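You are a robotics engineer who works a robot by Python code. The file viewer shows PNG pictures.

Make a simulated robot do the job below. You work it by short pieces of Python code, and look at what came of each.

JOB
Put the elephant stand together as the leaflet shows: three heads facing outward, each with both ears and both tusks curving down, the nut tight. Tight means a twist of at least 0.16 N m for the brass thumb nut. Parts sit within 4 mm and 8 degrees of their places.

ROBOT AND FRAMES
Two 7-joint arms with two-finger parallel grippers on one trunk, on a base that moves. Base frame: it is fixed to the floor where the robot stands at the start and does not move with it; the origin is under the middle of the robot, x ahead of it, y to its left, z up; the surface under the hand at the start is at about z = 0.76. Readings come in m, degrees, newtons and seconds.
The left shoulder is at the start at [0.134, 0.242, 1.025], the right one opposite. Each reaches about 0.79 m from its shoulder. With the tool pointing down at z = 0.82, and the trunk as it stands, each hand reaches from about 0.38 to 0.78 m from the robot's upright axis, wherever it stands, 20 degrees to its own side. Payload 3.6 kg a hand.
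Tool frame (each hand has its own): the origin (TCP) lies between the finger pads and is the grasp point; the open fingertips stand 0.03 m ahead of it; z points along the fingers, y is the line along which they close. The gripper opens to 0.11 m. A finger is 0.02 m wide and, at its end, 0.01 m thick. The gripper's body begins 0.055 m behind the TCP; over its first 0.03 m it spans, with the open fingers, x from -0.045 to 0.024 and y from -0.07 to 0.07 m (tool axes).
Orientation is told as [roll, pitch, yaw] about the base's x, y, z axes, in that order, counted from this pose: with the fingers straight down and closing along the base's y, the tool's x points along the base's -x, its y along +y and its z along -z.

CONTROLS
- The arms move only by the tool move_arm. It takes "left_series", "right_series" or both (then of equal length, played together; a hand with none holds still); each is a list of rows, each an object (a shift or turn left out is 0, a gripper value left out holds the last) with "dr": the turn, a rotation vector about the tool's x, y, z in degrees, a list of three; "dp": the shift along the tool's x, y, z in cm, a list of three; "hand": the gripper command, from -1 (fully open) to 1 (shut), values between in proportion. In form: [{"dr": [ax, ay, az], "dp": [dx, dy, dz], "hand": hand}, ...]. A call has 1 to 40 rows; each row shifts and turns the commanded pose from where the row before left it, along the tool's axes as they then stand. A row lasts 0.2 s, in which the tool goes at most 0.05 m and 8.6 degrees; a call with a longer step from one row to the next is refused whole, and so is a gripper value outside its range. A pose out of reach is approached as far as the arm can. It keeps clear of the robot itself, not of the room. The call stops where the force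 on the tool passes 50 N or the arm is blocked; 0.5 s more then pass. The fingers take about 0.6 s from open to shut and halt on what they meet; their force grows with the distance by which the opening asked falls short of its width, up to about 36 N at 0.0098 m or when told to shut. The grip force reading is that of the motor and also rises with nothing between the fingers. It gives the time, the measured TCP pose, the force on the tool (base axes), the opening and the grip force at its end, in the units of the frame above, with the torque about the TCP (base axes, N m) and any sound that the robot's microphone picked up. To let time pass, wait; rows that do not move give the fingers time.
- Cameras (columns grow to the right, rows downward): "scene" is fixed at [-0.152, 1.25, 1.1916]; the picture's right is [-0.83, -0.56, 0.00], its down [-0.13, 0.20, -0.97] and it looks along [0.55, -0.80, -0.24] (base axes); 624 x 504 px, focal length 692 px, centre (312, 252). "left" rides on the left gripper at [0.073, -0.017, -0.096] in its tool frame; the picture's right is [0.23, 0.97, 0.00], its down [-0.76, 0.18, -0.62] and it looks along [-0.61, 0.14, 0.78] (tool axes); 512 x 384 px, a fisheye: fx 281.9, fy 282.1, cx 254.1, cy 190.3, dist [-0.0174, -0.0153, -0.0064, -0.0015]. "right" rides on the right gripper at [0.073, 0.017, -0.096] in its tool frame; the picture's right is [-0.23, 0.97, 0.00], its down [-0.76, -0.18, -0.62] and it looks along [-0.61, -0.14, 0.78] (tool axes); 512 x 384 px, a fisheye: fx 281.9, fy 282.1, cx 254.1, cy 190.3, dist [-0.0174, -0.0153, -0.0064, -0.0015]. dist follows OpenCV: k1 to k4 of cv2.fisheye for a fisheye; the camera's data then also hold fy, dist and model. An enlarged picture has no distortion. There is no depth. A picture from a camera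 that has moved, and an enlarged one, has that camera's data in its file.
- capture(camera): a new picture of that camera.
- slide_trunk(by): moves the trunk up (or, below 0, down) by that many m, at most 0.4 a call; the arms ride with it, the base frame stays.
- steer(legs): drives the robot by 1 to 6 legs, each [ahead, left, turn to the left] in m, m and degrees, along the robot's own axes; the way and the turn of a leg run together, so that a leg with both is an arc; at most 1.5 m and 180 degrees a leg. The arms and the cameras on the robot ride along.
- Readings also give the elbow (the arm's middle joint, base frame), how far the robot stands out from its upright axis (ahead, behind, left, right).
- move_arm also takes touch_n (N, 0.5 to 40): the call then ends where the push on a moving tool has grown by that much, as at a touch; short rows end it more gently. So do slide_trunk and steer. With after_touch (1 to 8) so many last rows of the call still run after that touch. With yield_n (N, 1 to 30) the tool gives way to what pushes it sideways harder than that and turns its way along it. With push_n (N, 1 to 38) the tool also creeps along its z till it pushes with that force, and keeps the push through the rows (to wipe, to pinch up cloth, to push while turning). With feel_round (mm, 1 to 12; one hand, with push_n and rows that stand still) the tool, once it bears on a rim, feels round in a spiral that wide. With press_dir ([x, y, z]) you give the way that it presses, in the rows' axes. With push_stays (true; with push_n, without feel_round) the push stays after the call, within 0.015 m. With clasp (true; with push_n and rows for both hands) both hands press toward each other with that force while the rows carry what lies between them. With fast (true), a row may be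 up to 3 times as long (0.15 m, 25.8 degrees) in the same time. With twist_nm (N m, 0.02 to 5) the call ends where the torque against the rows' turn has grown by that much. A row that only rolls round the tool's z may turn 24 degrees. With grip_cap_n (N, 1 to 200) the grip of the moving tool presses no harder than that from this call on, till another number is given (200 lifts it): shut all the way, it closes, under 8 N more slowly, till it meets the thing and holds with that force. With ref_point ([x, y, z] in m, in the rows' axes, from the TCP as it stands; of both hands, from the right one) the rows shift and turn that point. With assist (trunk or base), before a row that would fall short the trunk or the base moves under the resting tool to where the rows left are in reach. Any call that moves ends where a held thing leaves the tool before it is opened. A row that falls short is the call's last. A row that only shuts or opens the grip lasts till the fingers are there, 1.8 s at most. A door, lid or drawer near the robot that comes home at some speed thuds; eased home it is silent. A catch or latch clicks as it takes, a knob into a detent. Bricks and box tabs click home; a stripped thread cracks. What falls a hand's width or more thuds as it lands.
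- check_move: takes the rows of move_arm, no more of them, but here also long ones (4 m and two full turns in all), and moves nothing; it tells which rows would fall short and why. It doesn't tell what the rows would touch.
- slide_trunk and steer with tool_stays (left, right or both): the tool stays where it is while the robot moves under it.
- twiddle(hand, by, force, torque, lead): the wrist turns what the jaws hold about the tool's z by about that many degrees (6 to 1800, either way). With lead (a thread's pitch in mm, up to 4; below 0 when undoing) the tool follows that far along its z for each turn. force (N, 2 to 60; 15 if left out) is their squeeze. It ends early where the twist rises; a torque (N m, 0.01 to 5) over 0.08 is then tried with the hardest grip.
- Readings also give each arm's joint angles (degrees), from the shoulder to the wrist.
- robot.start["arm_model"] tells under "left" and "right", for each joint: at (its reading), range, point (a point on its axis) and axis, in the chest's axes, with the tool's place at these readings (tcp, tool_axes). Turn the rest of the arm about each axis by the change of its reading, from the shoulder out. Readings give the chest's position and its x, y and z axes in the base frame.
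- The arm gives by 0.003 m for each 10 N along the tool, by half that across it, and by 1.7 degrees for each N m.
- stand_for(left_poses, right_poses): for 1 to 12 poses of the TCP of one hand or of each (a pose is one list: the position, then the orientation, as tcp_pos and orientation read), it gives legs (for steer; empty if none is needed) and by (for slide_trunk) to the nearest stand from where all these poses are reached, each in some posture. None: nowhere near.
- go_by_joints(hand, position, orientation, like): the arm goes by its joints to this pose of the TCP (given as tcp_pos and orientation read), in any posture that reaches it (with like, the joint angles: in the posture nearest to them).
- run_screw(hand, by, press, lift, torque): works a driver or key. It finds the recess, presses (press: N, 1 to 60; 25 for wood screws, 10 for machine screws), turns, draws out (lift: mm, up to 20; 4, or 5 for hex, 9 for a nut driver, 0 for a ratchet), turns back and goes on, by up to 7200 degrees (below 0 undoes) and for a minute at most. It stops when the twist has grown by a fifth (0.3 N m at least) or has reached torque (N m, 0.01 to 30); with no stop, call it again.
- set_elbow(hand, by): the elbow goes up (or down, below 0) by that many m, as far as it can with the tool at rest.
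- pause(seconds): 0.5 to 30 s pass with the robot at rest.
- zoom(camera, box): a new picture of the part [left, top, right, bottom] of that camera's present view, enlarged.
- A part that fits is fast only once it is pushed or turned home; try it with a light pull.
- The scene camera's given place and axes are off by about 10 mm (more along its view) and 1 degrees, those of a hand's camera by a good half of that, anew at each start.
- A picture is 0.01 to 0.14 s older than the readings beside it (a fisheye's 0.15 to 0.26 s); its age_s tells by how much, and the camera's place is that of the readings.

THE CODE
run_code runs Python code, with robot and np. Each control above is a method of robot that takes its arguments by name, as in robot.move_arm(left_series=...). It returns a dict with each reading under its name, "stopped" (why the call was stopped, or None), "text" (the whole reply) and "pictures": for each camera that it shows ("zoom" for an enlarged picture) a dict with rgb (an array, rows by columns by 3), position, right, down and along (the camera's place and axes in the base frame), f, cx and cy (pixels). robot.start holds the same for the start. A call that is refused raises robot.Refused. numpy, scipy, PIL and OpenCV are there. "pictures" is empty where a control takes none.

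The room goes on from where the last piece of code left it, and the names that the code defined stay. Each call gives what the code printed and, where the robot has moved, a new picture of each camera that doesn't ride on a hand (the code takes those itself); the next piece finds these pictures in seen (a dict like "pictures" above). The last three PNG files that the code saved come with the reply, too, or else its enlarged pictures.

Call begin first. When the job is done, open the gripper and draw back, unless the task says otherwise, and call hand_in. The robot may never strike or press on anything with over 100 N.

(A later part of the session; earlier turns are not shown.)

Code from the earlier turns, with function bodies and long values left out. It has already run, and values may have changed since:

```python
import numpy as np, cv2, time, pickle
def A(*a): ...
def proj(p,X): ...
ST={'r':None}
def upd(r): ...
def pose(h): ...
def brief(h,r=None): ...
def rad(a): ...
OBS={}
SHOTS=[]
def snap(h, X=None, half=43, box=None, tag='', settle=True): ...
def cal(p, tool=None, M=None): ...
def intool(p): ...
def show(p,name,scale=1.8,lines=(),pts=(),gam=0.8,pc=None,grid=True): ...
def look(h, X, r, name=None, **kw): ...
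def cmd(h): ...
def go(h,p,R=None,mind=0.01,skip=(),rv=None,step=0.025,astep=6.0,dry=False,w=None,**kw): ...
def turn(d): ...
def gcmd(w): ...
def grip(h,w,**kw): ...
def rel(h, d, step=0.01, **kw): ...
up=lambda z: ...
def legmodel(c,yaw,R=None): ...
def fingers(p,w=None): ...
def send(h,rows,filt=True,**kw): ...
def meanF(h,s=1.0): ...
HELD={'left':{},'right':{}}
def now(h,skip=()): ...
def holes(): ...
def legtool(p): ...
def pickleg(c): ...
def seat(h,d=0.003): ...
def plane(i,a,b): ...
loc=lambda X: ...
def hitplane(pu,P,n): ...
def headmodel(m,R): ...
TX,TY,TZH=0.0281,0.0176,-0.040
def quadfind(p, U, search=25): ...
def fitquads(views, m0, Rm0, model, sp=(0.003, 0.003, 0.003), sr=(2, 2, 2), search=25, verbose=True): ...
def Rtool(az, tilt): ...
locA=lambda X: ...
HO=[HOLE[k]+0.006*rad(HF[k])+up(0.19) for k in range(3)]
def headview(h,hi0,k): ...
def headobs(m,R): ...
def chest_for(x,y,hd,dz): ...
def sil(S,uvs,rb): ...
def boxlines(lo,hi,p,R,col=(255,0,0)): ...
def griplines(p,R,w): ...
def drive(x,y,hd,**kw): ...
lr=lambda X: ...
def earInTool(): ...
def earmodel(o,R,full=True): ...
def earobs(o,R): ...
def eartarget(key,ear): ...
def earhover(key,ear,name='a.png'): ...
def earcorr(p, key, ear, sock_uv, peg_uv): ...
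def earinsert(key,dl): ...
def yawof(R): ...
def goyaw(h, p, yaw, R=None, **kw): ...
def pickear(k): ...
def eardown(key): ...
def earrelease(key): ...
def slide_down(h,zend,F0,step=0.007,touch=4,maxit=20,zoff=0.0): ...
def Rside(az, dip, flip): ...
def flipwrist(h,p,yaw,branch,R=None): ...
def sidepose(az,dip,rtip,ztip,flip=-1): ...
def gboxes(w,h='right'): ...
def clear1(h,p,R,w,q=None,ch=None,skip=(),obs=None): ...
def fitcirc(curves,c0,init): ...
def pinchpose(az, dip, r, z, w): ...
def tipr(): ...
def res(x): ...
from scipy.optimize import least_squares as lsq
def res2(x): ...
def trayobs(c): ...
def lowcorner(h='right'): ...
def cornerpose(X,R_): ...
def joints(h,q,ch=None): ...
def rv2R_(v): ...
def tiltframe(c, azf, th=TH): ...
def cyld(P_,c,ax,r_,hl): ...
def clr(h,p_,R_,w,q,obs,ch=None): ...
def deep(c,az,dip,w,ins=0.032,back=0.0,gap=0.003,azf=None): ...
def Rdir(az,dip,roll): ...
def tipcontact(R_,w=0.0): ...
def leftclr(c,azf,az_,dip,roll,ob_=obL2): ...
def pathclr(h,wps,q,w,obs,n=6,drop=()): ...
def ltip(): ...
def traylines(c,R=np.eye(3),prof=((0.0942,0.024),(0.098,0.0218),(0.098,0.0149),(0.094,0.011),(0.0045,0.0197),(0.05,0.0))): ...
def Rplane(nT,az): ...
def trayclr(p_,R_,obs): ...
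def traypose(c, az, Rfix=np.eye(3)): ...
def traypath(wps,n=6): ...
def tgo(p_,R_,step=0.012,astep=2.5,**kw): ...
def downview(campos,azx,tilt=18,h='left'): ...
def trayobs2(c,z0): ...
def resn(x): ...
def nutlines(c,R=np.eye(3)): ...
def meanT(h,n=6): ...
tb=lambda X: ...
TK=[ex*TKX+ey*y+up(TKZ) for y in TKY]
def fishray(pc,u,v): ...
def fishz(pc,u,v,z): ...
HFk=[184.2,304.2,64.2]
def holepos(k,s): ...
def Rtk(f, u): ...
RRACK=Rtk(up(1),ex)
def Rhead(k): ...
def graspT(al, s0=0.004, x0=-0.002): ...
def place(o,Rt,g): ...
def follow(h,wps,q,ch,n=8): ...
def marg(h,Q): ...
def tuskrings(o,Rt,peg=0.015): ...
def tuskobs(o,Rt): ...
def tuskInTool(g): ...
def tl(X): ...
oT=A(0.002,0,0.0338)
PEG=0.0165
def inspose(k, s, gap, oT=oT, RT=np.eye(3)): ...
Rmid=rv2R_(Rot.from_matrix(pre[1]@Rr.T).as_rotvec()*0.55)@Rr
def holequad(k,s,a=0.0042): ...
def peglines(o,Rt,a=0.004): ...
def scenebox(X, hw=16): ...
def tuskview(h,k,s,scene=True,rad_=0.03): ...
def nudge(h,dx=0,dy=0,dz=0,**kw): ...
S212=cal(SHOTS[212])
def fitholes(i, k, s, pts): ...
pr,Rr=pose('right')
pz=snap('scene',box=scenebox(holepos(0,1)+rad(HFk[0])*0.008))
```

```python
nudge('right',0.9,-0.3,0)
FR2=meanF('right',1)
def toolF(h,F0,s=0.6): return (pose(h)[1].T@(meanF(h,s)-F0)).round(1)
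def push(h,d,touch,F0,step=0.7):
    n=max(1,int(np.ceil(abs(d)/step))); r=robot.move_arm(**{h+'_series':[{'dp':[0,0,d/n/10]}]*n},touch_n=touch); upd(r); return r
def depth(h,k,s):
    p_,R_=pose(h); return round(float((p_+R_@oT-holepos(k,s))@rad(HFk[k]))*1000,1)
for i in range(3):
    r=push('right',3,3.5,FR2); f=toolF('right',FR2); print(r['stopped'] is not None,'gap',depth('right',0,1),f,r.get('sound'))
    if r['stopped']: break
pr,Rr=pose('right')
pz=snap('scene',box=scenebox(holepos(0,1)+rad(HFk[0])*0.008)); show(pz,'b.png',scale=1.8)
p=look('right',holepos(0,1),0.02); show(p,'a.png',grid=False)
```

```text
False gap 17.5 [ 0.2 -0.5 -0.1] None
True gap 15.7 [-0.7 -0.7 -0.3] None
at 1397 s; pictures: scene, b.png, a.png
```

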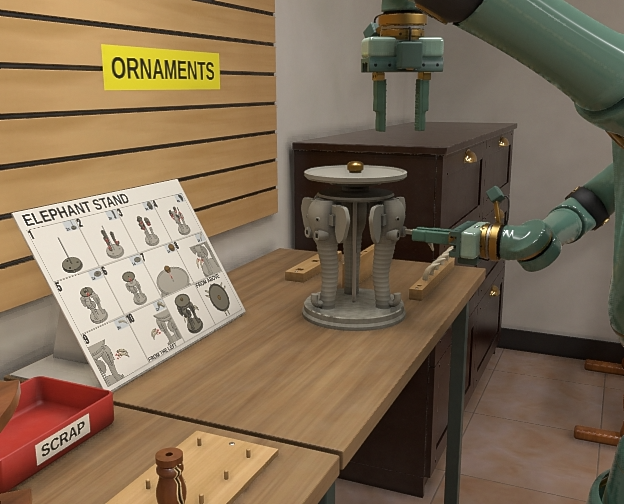

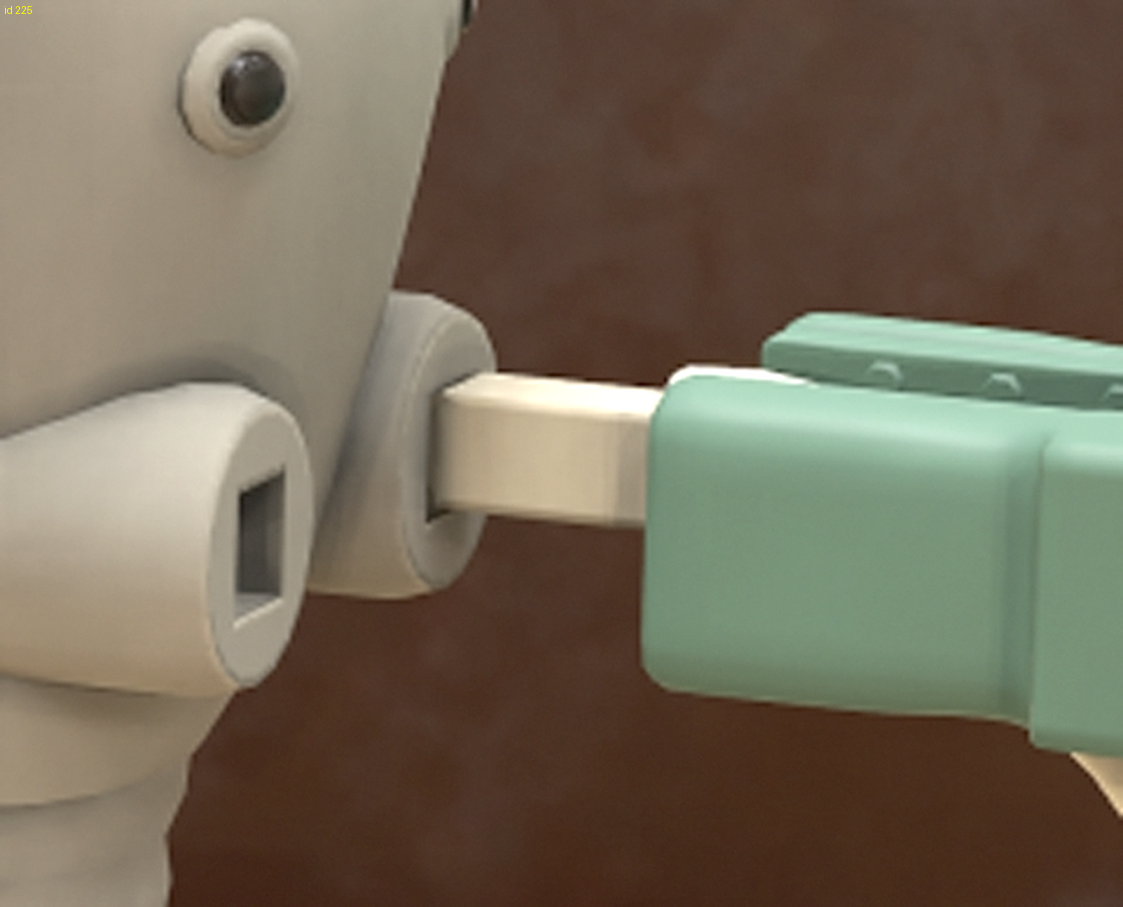

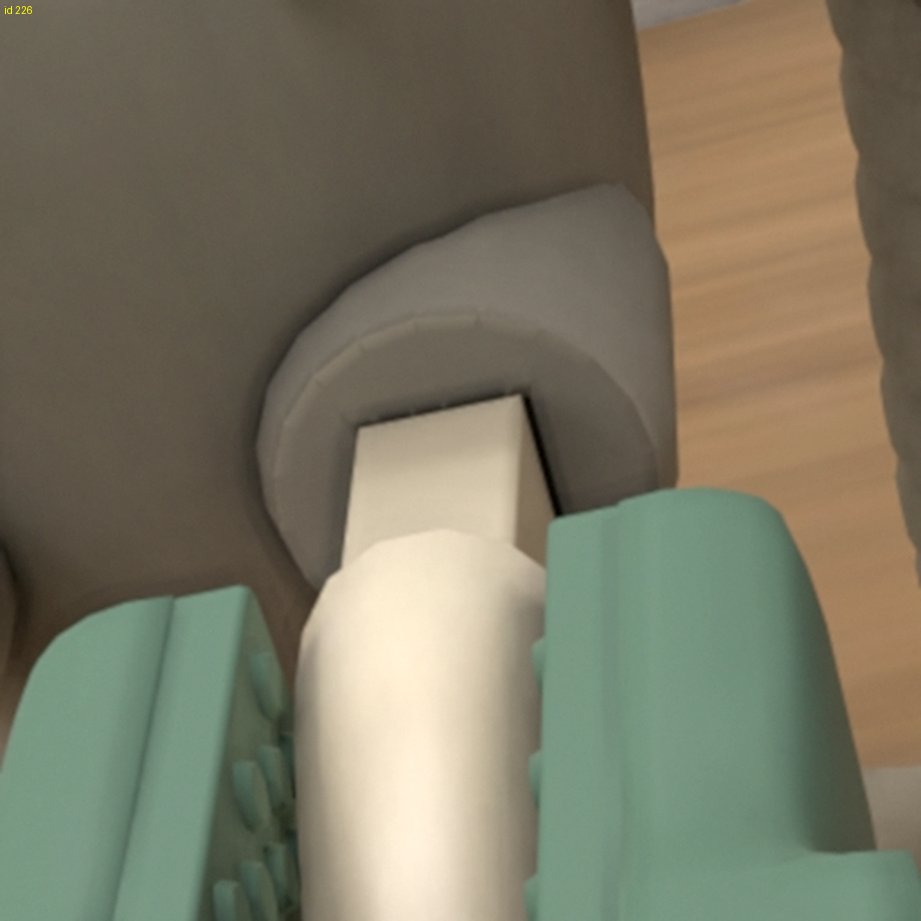

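```python
def feed(h,k,s,F0,fmax=4.5,step=1.5,maxit=16,gend=-1.5):
    f=toolF(h,F0)
    for i in range(maxit):
        c=np.clip(f[:2]*0.12,-0.4,0.4)*(np.abs(f[:2])>0.6)
        st=step if f[2]>-2 else 0.6
        r=robot.move_arm(**{h+'_series':[{'dp':[c[0]/20,c[1]/20,st/20]}]*2+[{},{},{}]}); upd(r)
        f=(pose(h)[1].T@(np.array(r[h+'_mean force'])-F0)).round(1); d=depth(h,k,s)
        snd=[l for l in r['text'].split('\n') if 'sound' in l]
        print('gap',d,f,snd)
        if f[2]<-fmax or d<gend: break
    return f
f=feed('right',0,1,FR2)
pz=snap('scene',box=scenebox(holepos(0,1)+rad(HFk[0])*0.008)); show(pz,'b.png',scale=1.8)
p=look('right',holepos(0,1),0.02); show(p,'a.png',grid=False)
```

```text
gap 15.2 [-2.5 -0.6 -3.6] []
gap 14.0 [-1.8 -1.  -1.9] []
gap 11.8 [-2.1 -0.8 -0.9] []
gap 8.2 [-0.1 -1.2 -0.7] []
gap 7.9 [-0.3 -0.  -0.2] []
gap 5.2 [-1.1  0.8 -0.7] []
gap 5.9 [0.6 1.6 0.1] []
gap 2.9 [-0.2 -0.4 -0.7] []
gap 2.6 [-1.   0.4 -0.2] []
gap 1.3 [ 0.8 -0.1 -0.6] []
gap -0.2 [ 1.8  0.7 -0.7] []
gap -1.3 [-0.2  1.7 -2.6] []
gap -1.3 [-0.   0.8 -4.1] []
gap -1.4 [-0.2  1.9 -6.2] []
at 1414 s; pictures: scene, b.png, a.png
```

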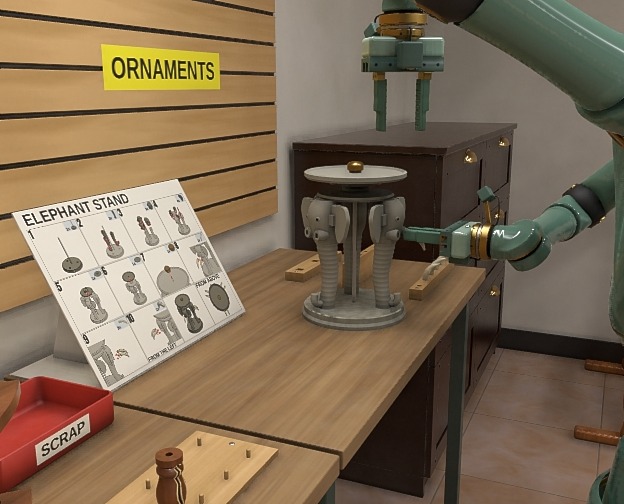

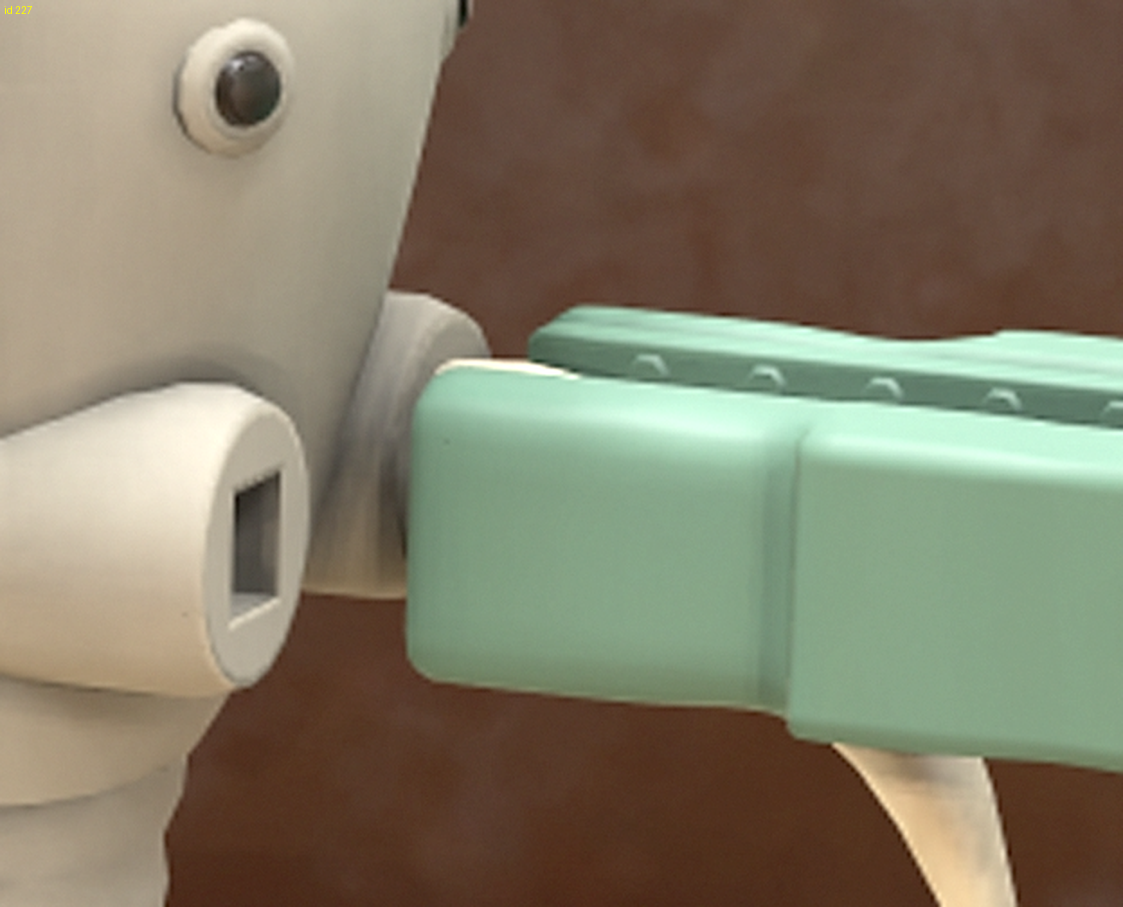

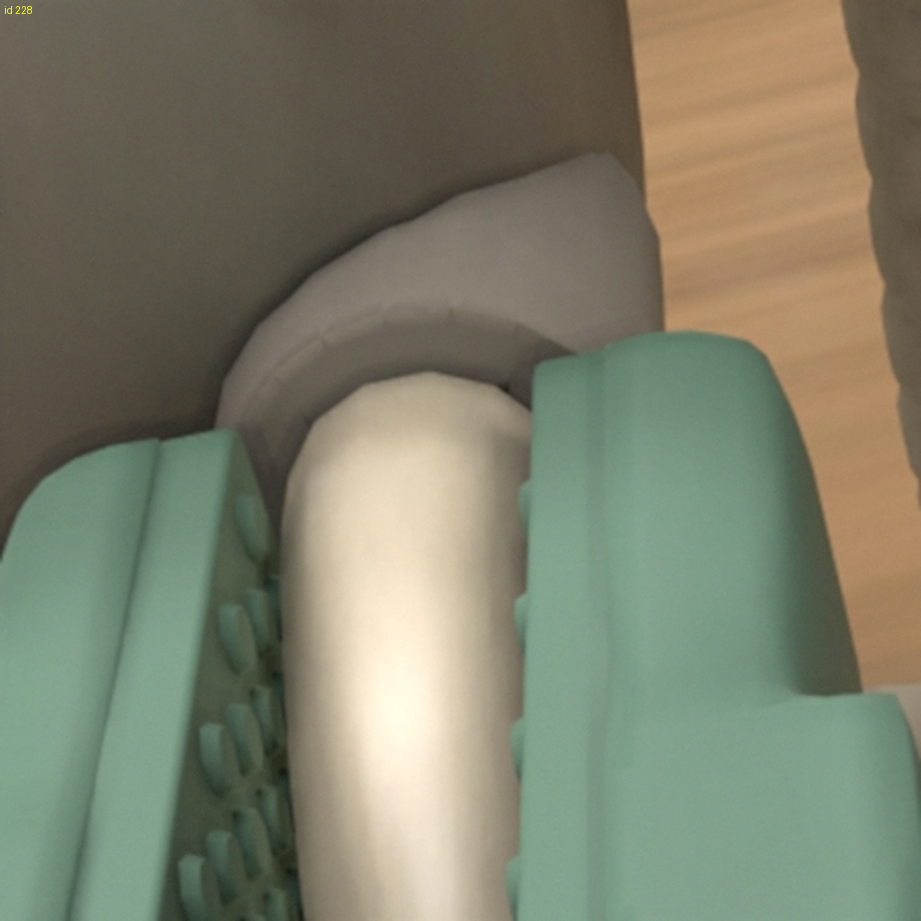

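```python
for i in range(5):
    r=robot.move_arm(right_series=[{'dp':[0,0,-0.04]}]*2+[{},{},{}]); upd(r)
    f=(pose('right')[1].T@(np.array(r['right_mean force'])-FR2)).round(1); print(depth('right',0,1),f)
    if f[2]>2: break
p=look('right',holepos(0,1),0.02); show(p,'a.png',grid=False)
```

```text
-1.5 [-0.1  1.5 -5.5]
-1.4 [-0.2  0.9 -2.2]
-0.7 [-0.8 -0.4 -0.2]
-0.5 [-1.7 -1.3  0.4]
-0.7 [-1.4 -0.2  0.4]
at 1420 s; pictures: scene, a.png
```

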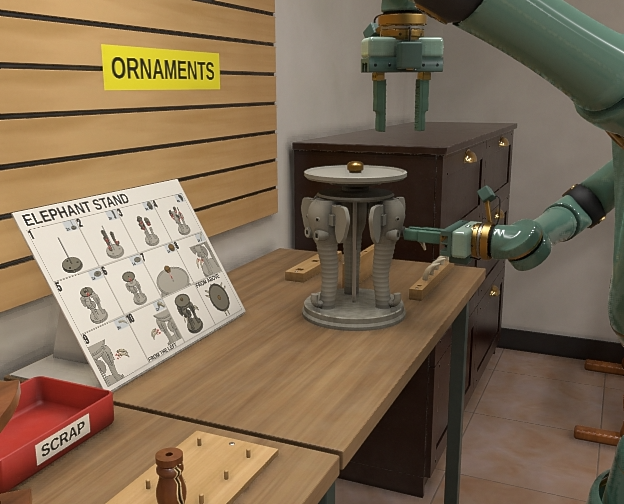

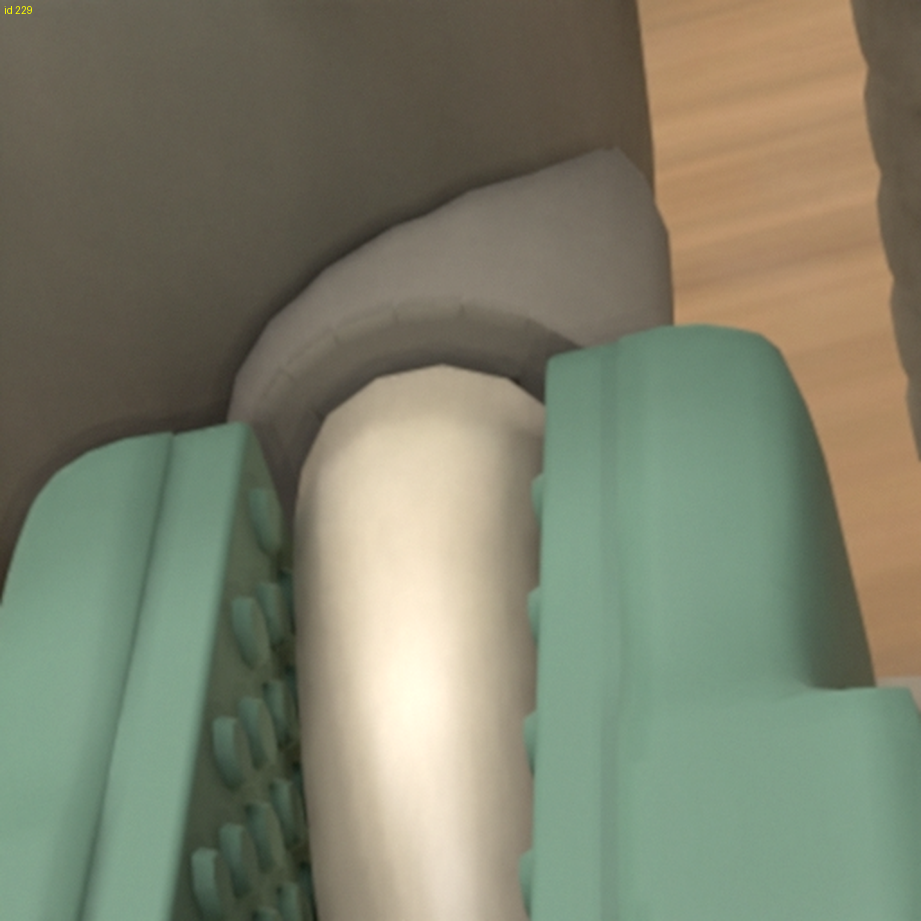

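```python
for i in range(3):
    r=robot.move_arm(right_series=[{'dp':[0,0,-0.04]}]*2+[{},{},{}]); upd(r)
    f=(pose('right')[1].T@(np.array(r['right_mean force'])-FR2)).round(1); print(depth('right',0,1),f)
    if f[2]>2: break
p=look('right',holepos(0,1),0.02); show(p,'a.png',grid=False)
```

```text
-0.2 [-1.6 -0.2  0.4]
0.3 [-1.2  0.8  0.4]
1.2 [-1.5  0.8  0.7]
at 1424 s; pictures: scene, a.png
```

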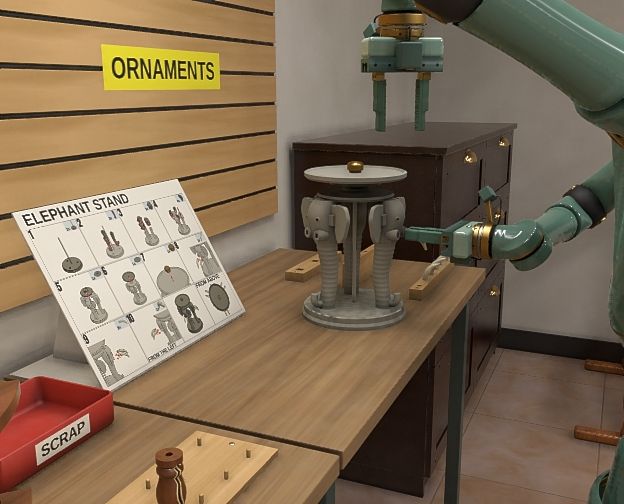

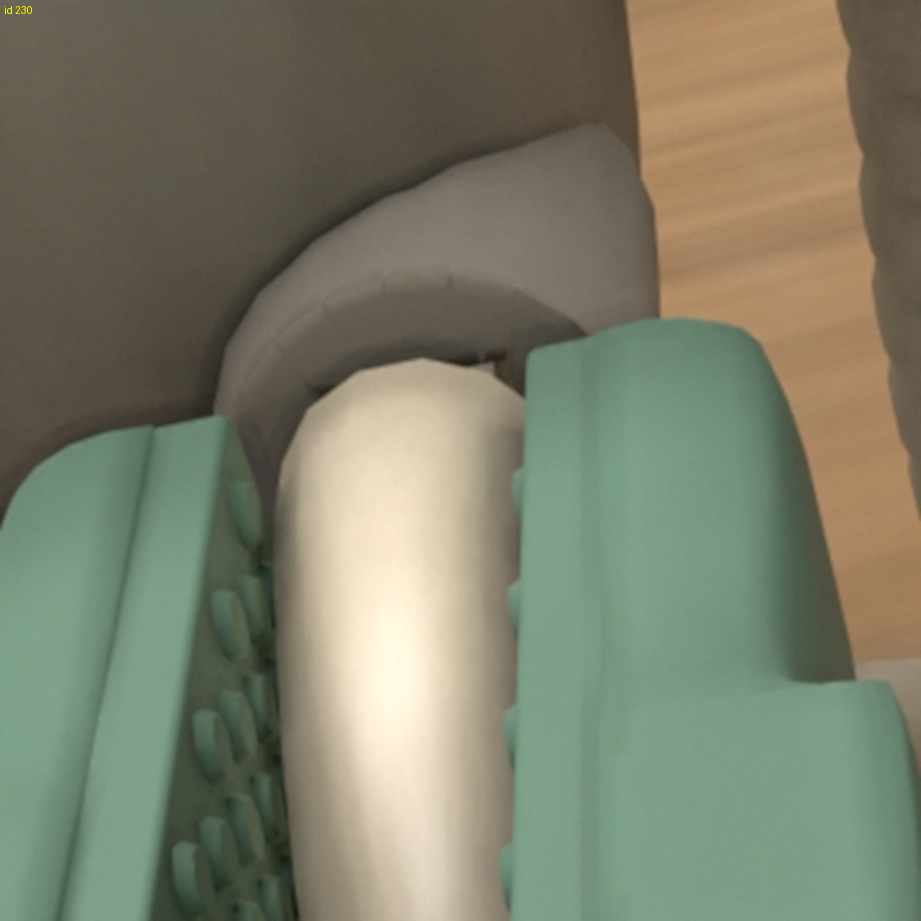

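```python
f=feed('right',0,1,FR2,fmax=3.5,step=1.2,gend=-3)
def letgo(h,k,back=0.05):
    r=robot.move_arm(**{h+'_series':[{'hand':gcmd(0.0195)},{},{}]}); upd(r)
    r=robot.move_arm(**{h+'_series':[{'dp':[0,0,-0.15]}]*3+[{'dp':[0,0,-(back*100-0.45)/8]}]*8},touch_n=3); upd(r); brief(h)
letgo('right',0,0.06); HELD['right']={}
OBS['T01']=tuskobs(holepos(0,1),Rhead(0))
pz=snap('scene',box=scenebox(holepos(0,1)+rad(HFk[0])*0.012-up(0.008),18)); show(pz,'b.png',scale=1.8,lines=tuskrings(holepos(0,1),Rhead(0)))
p=look('right',holepos(0,1),0.025); show(p,'a.png',grid=False)
```

```text
gap 1.1 [ 0.   0.3 -0.6] []
gap -0.6 [ 0.2 -0.2 -0.3] []
gap -1.0 [-0.9 -0.2 -0.7] []
gap -1.4 [ 0.2 -0.1 -2.4] []
gap -1.4 [-1.2  1.1 -3.8] []
right pos [0.3058 0.0586 0.932 ] rpy [101.6, 89.9, -74.4] F [-0.2, 0.1, 0.1] T [0.03, 0.0, 0.02] w 0.0195 g 0.0 stop None
at 1435 s; pictures: scene, b.png, a.png
```

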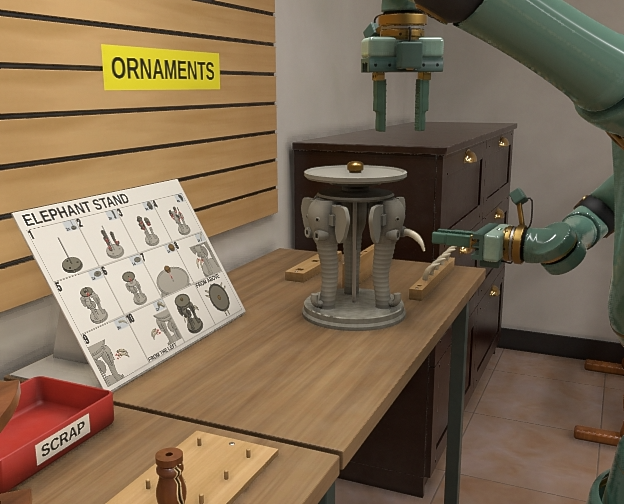

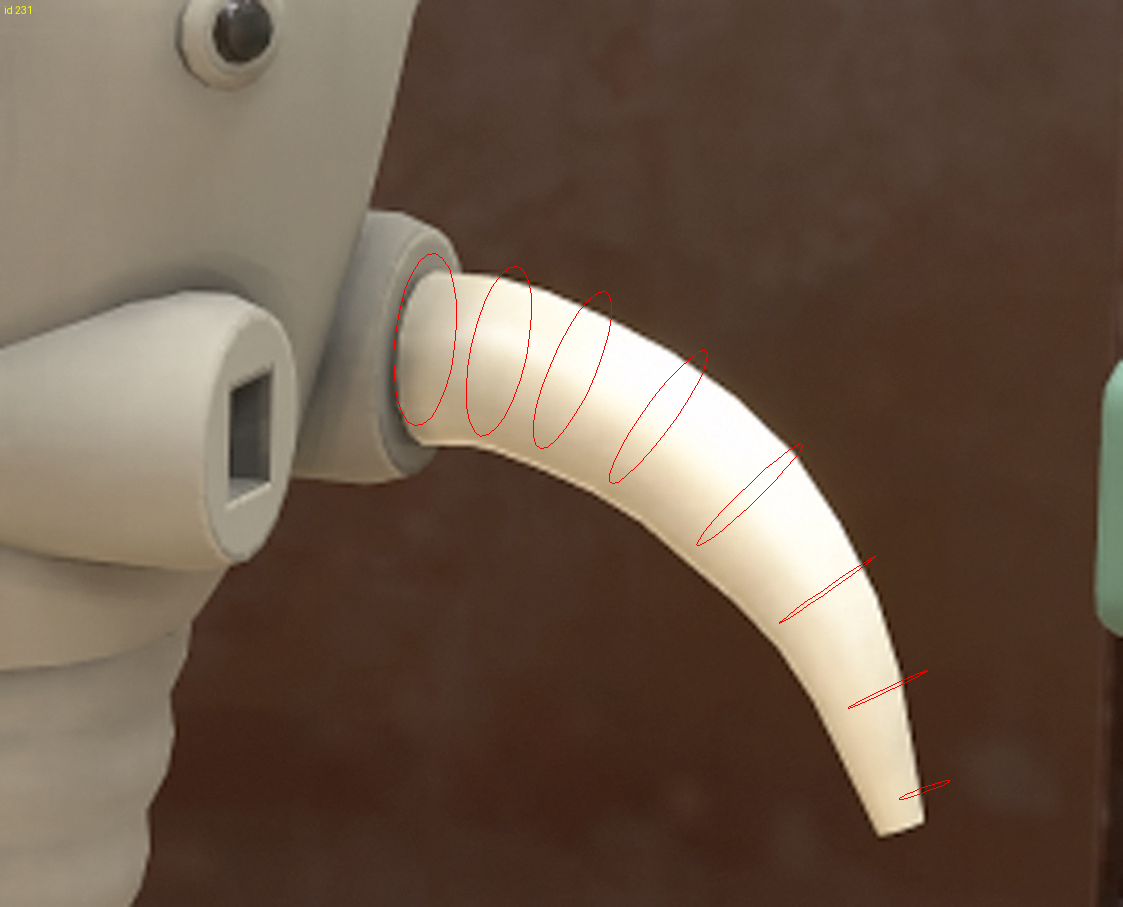

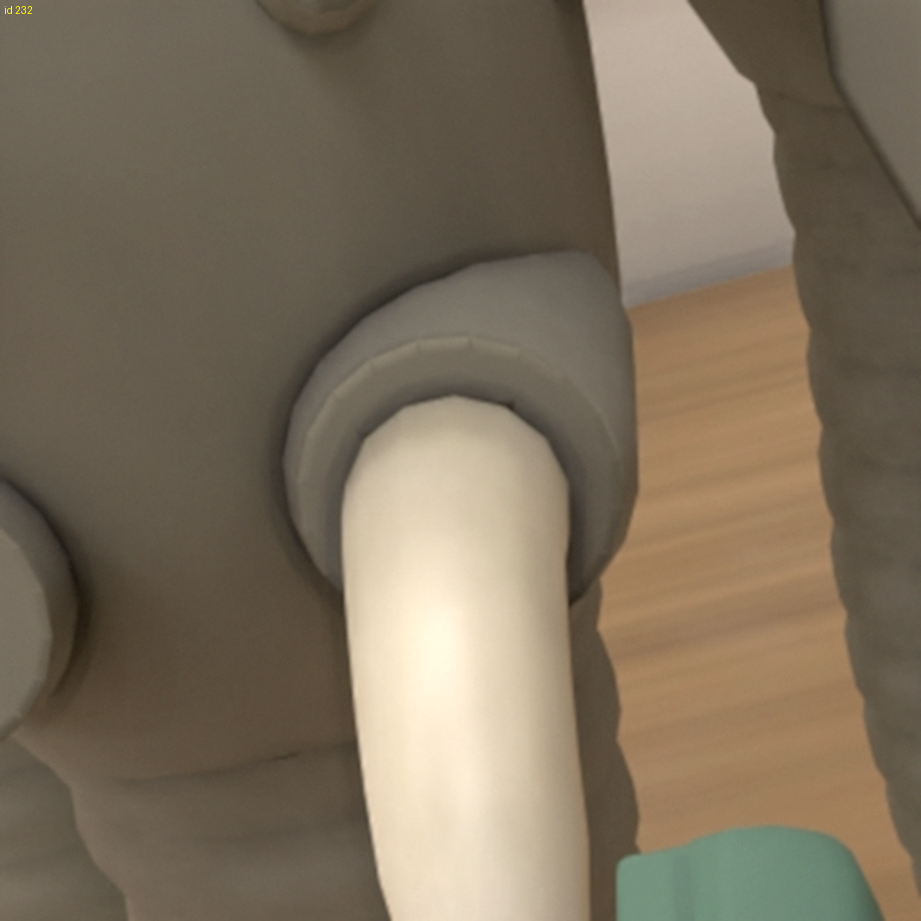

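```python
def picktusk(h,i,g=graspT(0),hover=0.085):
    pk=place(TK[i],RRACK,g)
    go(h,pk[0]+up(hover),pk[1],skip=('wrist2',)); grip(h,0.028)
    go(h,pk[0],pk[1],step=0.01,skip=('tk%d'%i,'rack','wrist2'),touch_n=4,mind=0.008); brief(h)
    pr,Rr=pose(h); p=look(h,pr+Rr@A(0.002,0,0.03),0.025); show(p,'a.png',pc=intool(p),lines=tuskrings(oT,np.eye(3))[:5])
def griptusk(h,i):
    grip(h,0.017)
    r=robot.move_arm(**{h+'_series':[{'hand':gcmd(0.012)},{'hand':1.0},{},{}]},grip_cap_n=200); upd(r); brief(h)
    OBS.pop('tk%d'%i); r=rel(h,up(0.035),step=0.003,touch_n=12,filt=False); brief(h)
    HELD[h]={'tuskh':((-0.032,-0.007,-0.012),(0.009,0.007,0.0505))}
    pr,Rr=pose(h); p=look(h,pr+Rr@A(0.002,0,0.037),0.02); show(p,'a.png',pc=intool(p),lines=peglines(oT,np.eye(3))[1:]+tuskrings(oT,np.eye(3))[:1])
    pz=snap('scene',box=scenebox(pr+Rr@A(-0.008,0,0.022),20)); show(pz,'b.png',scale=1.8,lines=peglines(pr+Rr@oT,Rr)+tuskrings(pr+Rr@oT,Rr)[4:])
go('right',A(0.29,0.03,0.935),pose('right')[1]); go('right',A(0.31,-0.06,0.94),Rmid)
picktusk('right',1)
```

```text
right pos [ 0.4343 -0.1363  0.818 ] rpy [0.1, -0.3, -171.2] F [-0.7, 0.1, -0.4] T [-0.01, 0.03, 0.02] w 0.0277 g 0.0 stop None
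at 1446 s; pictures: scene, a.png
```

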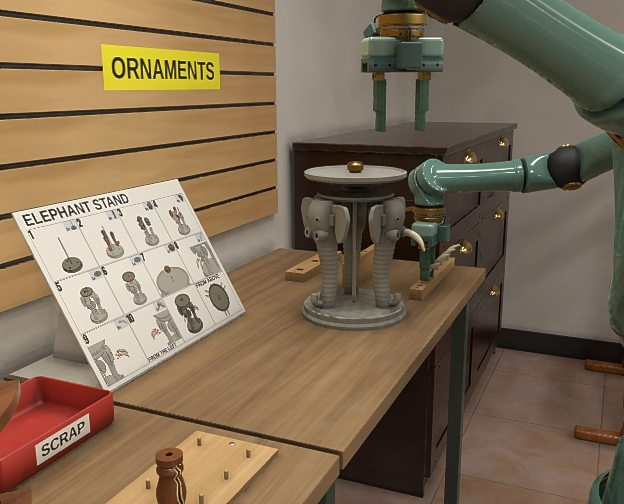

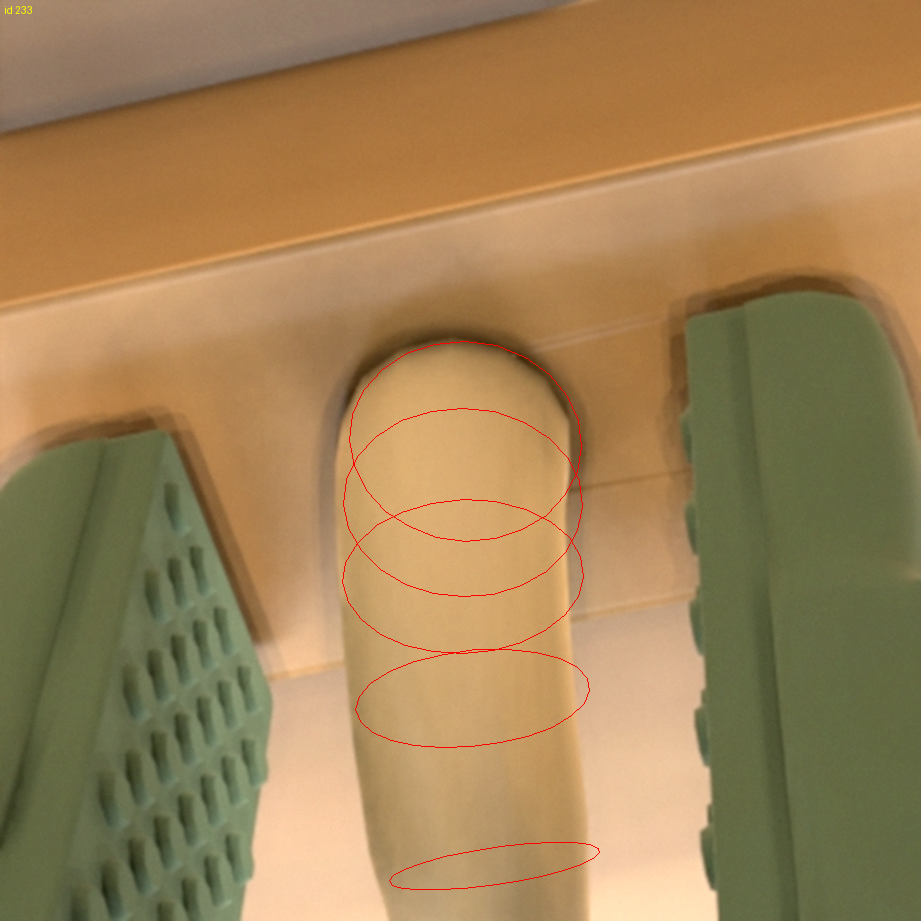

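```python
griptusk('right',1)
```

```text
right pos [ 0.4344 -0.1366  0.8182] rpy [-0.1, 0.0, -171.1] F [0.3, 0.3, -0.3] T [0.05, 0.0, 0.0] w 0.0114 g 35.7 stop None
right pos [ 0.4342 -0.1365  0.8535] rpy [-0.1, 0.1, -171.1] F [0.5, 0.2, 0.9] T [-0.01, 0.0, -0.01] w 0.0114 g 35.8 stop None
at 1452 s; pictures: scene, a.png, b.png
```

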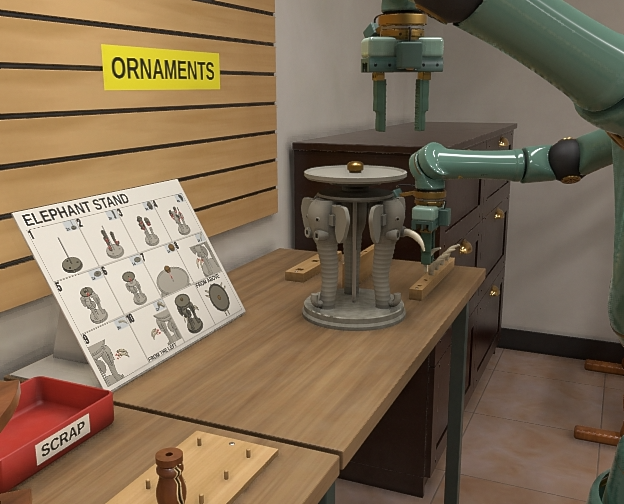

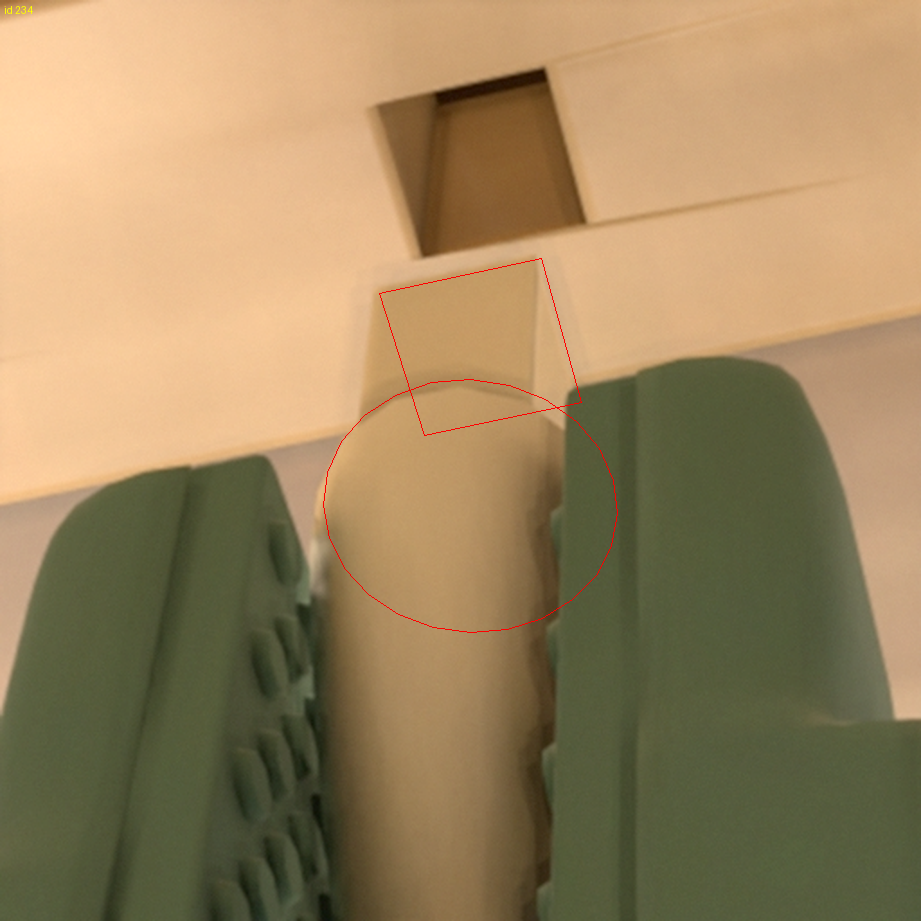

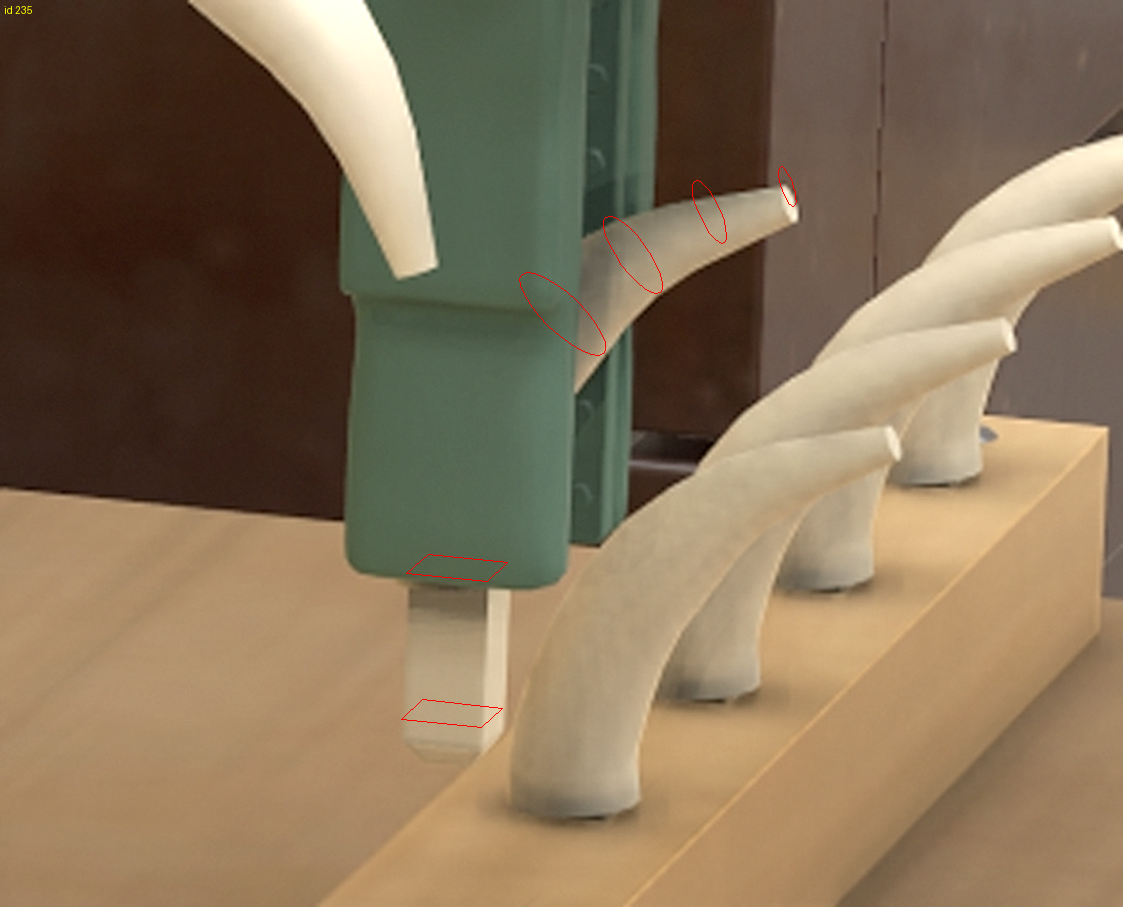

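```python
HOZ=-0.0005
_hp=holepos
def holepos(k,s): f=rad(HFk[k]); return np.array(HO[k])+f*TX+rad(HFk[k]+90)*TY*s+up(TZH+HOZ)
pr,Rr=pose('right'); pre=inspose(0,-1,PEG+0.05)
wp=[(pr+up(0.05),Rr),(A(0.31,-0.07,0.935),Rmid),(A(0.275,0.03,0.935),pre[1]),pre]
qR=np.array(ST['r']['right_joint angles']); obA={k:v for k,v in OBS.items() if k not in ('leaflet','easel','wall','cabinet')}
pathclr('right',wp,qR,0.012,obA)
for p2,R2 in wp: r=go('right',p2,R2,skip=('wrist2',))
r=go('right',*inspose(0,-1,PEG+0.004),step=0.008,skip=('H0','wrist2'),touch_n=4,mind=0.005); brief('right')
p=tuskview('right',0,-1)
```

```text
[ 0.434 -0.136  0.903] (0.0331, 'tk2', 'f+', np.float64(0.17)) [  76.   22.  -65.   70.  105. -119. -112.]
[ 0.31  -0.07   0.935] (0.0679, 'E1-1', 'body', np.float64(0.17)) [  58.   40.  -75.  134.   45. -106.  -75.]
[0.275 0.03  0.935] (0.0534, 'T01', 'f-', np.float64(1.0)) [  57.   20. -105.  120.   -7. -121.  -46.]
[0.293 0.093 0.932] (0.0346, 'T01', 'f+', np.float64(0.83)) [  57.    8. -104.  109.   -3. -121.  -46.]
right pos [0.339  0.0968 0.9296] rpy [109.3, 90.0, -66.4] F [-0.4, -0.9, 0.6] T [-0.01, -0.01, 0.02] w 0.0114 g 35.4 stop None
hole in tool (model) [0.004  0.0003 0.0545] peg [0.002  0.     0.0338]
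at 1463 s; pictures: scene, a.png, b.png
```

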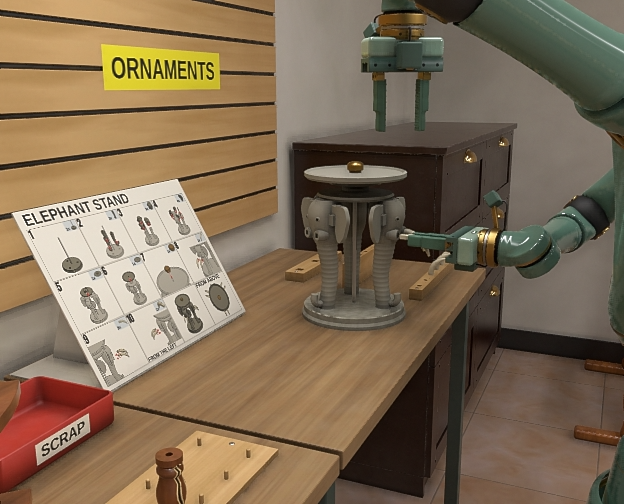

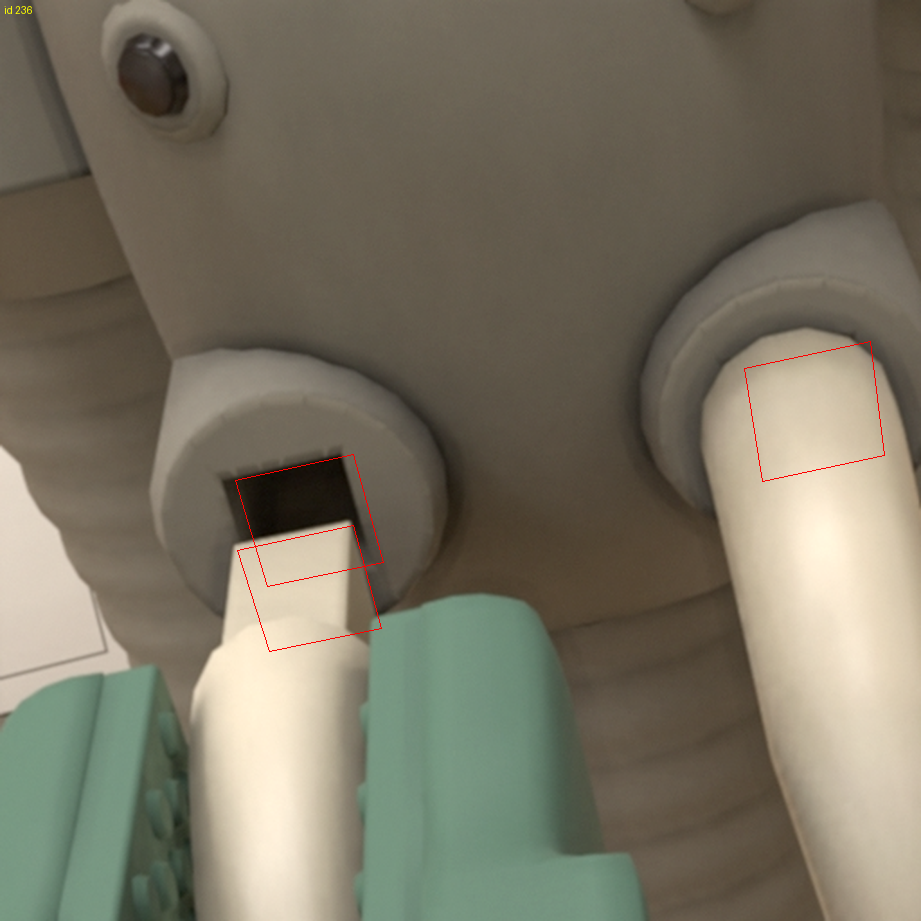

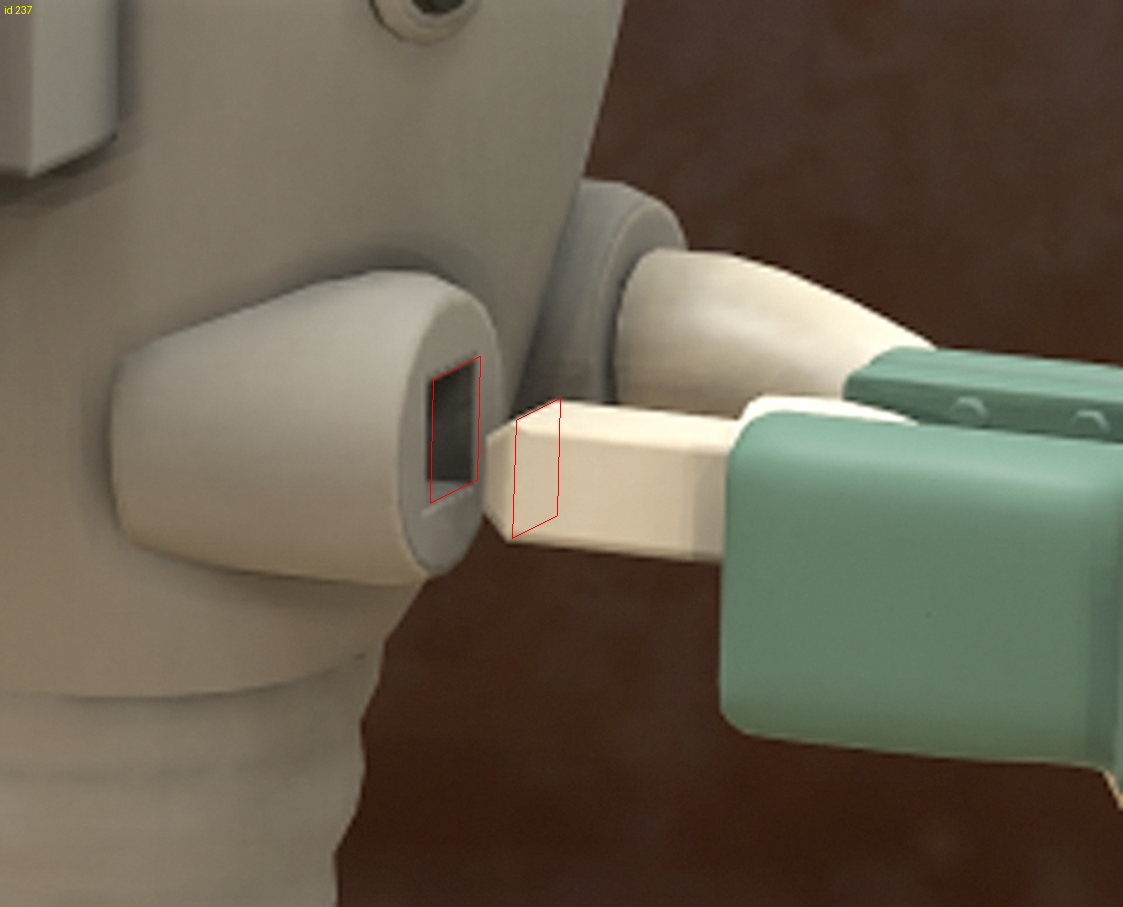

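```python
nudge('right',1.7,-0.25,1.5)
p=tuskview('right',0,-1)
```

```text
hole in tool (model) [0.0012 0.0008 0.0528] peg [0.002  0.     0.0338]
at 1464 s; pictures: scene, a.png, b.png
```

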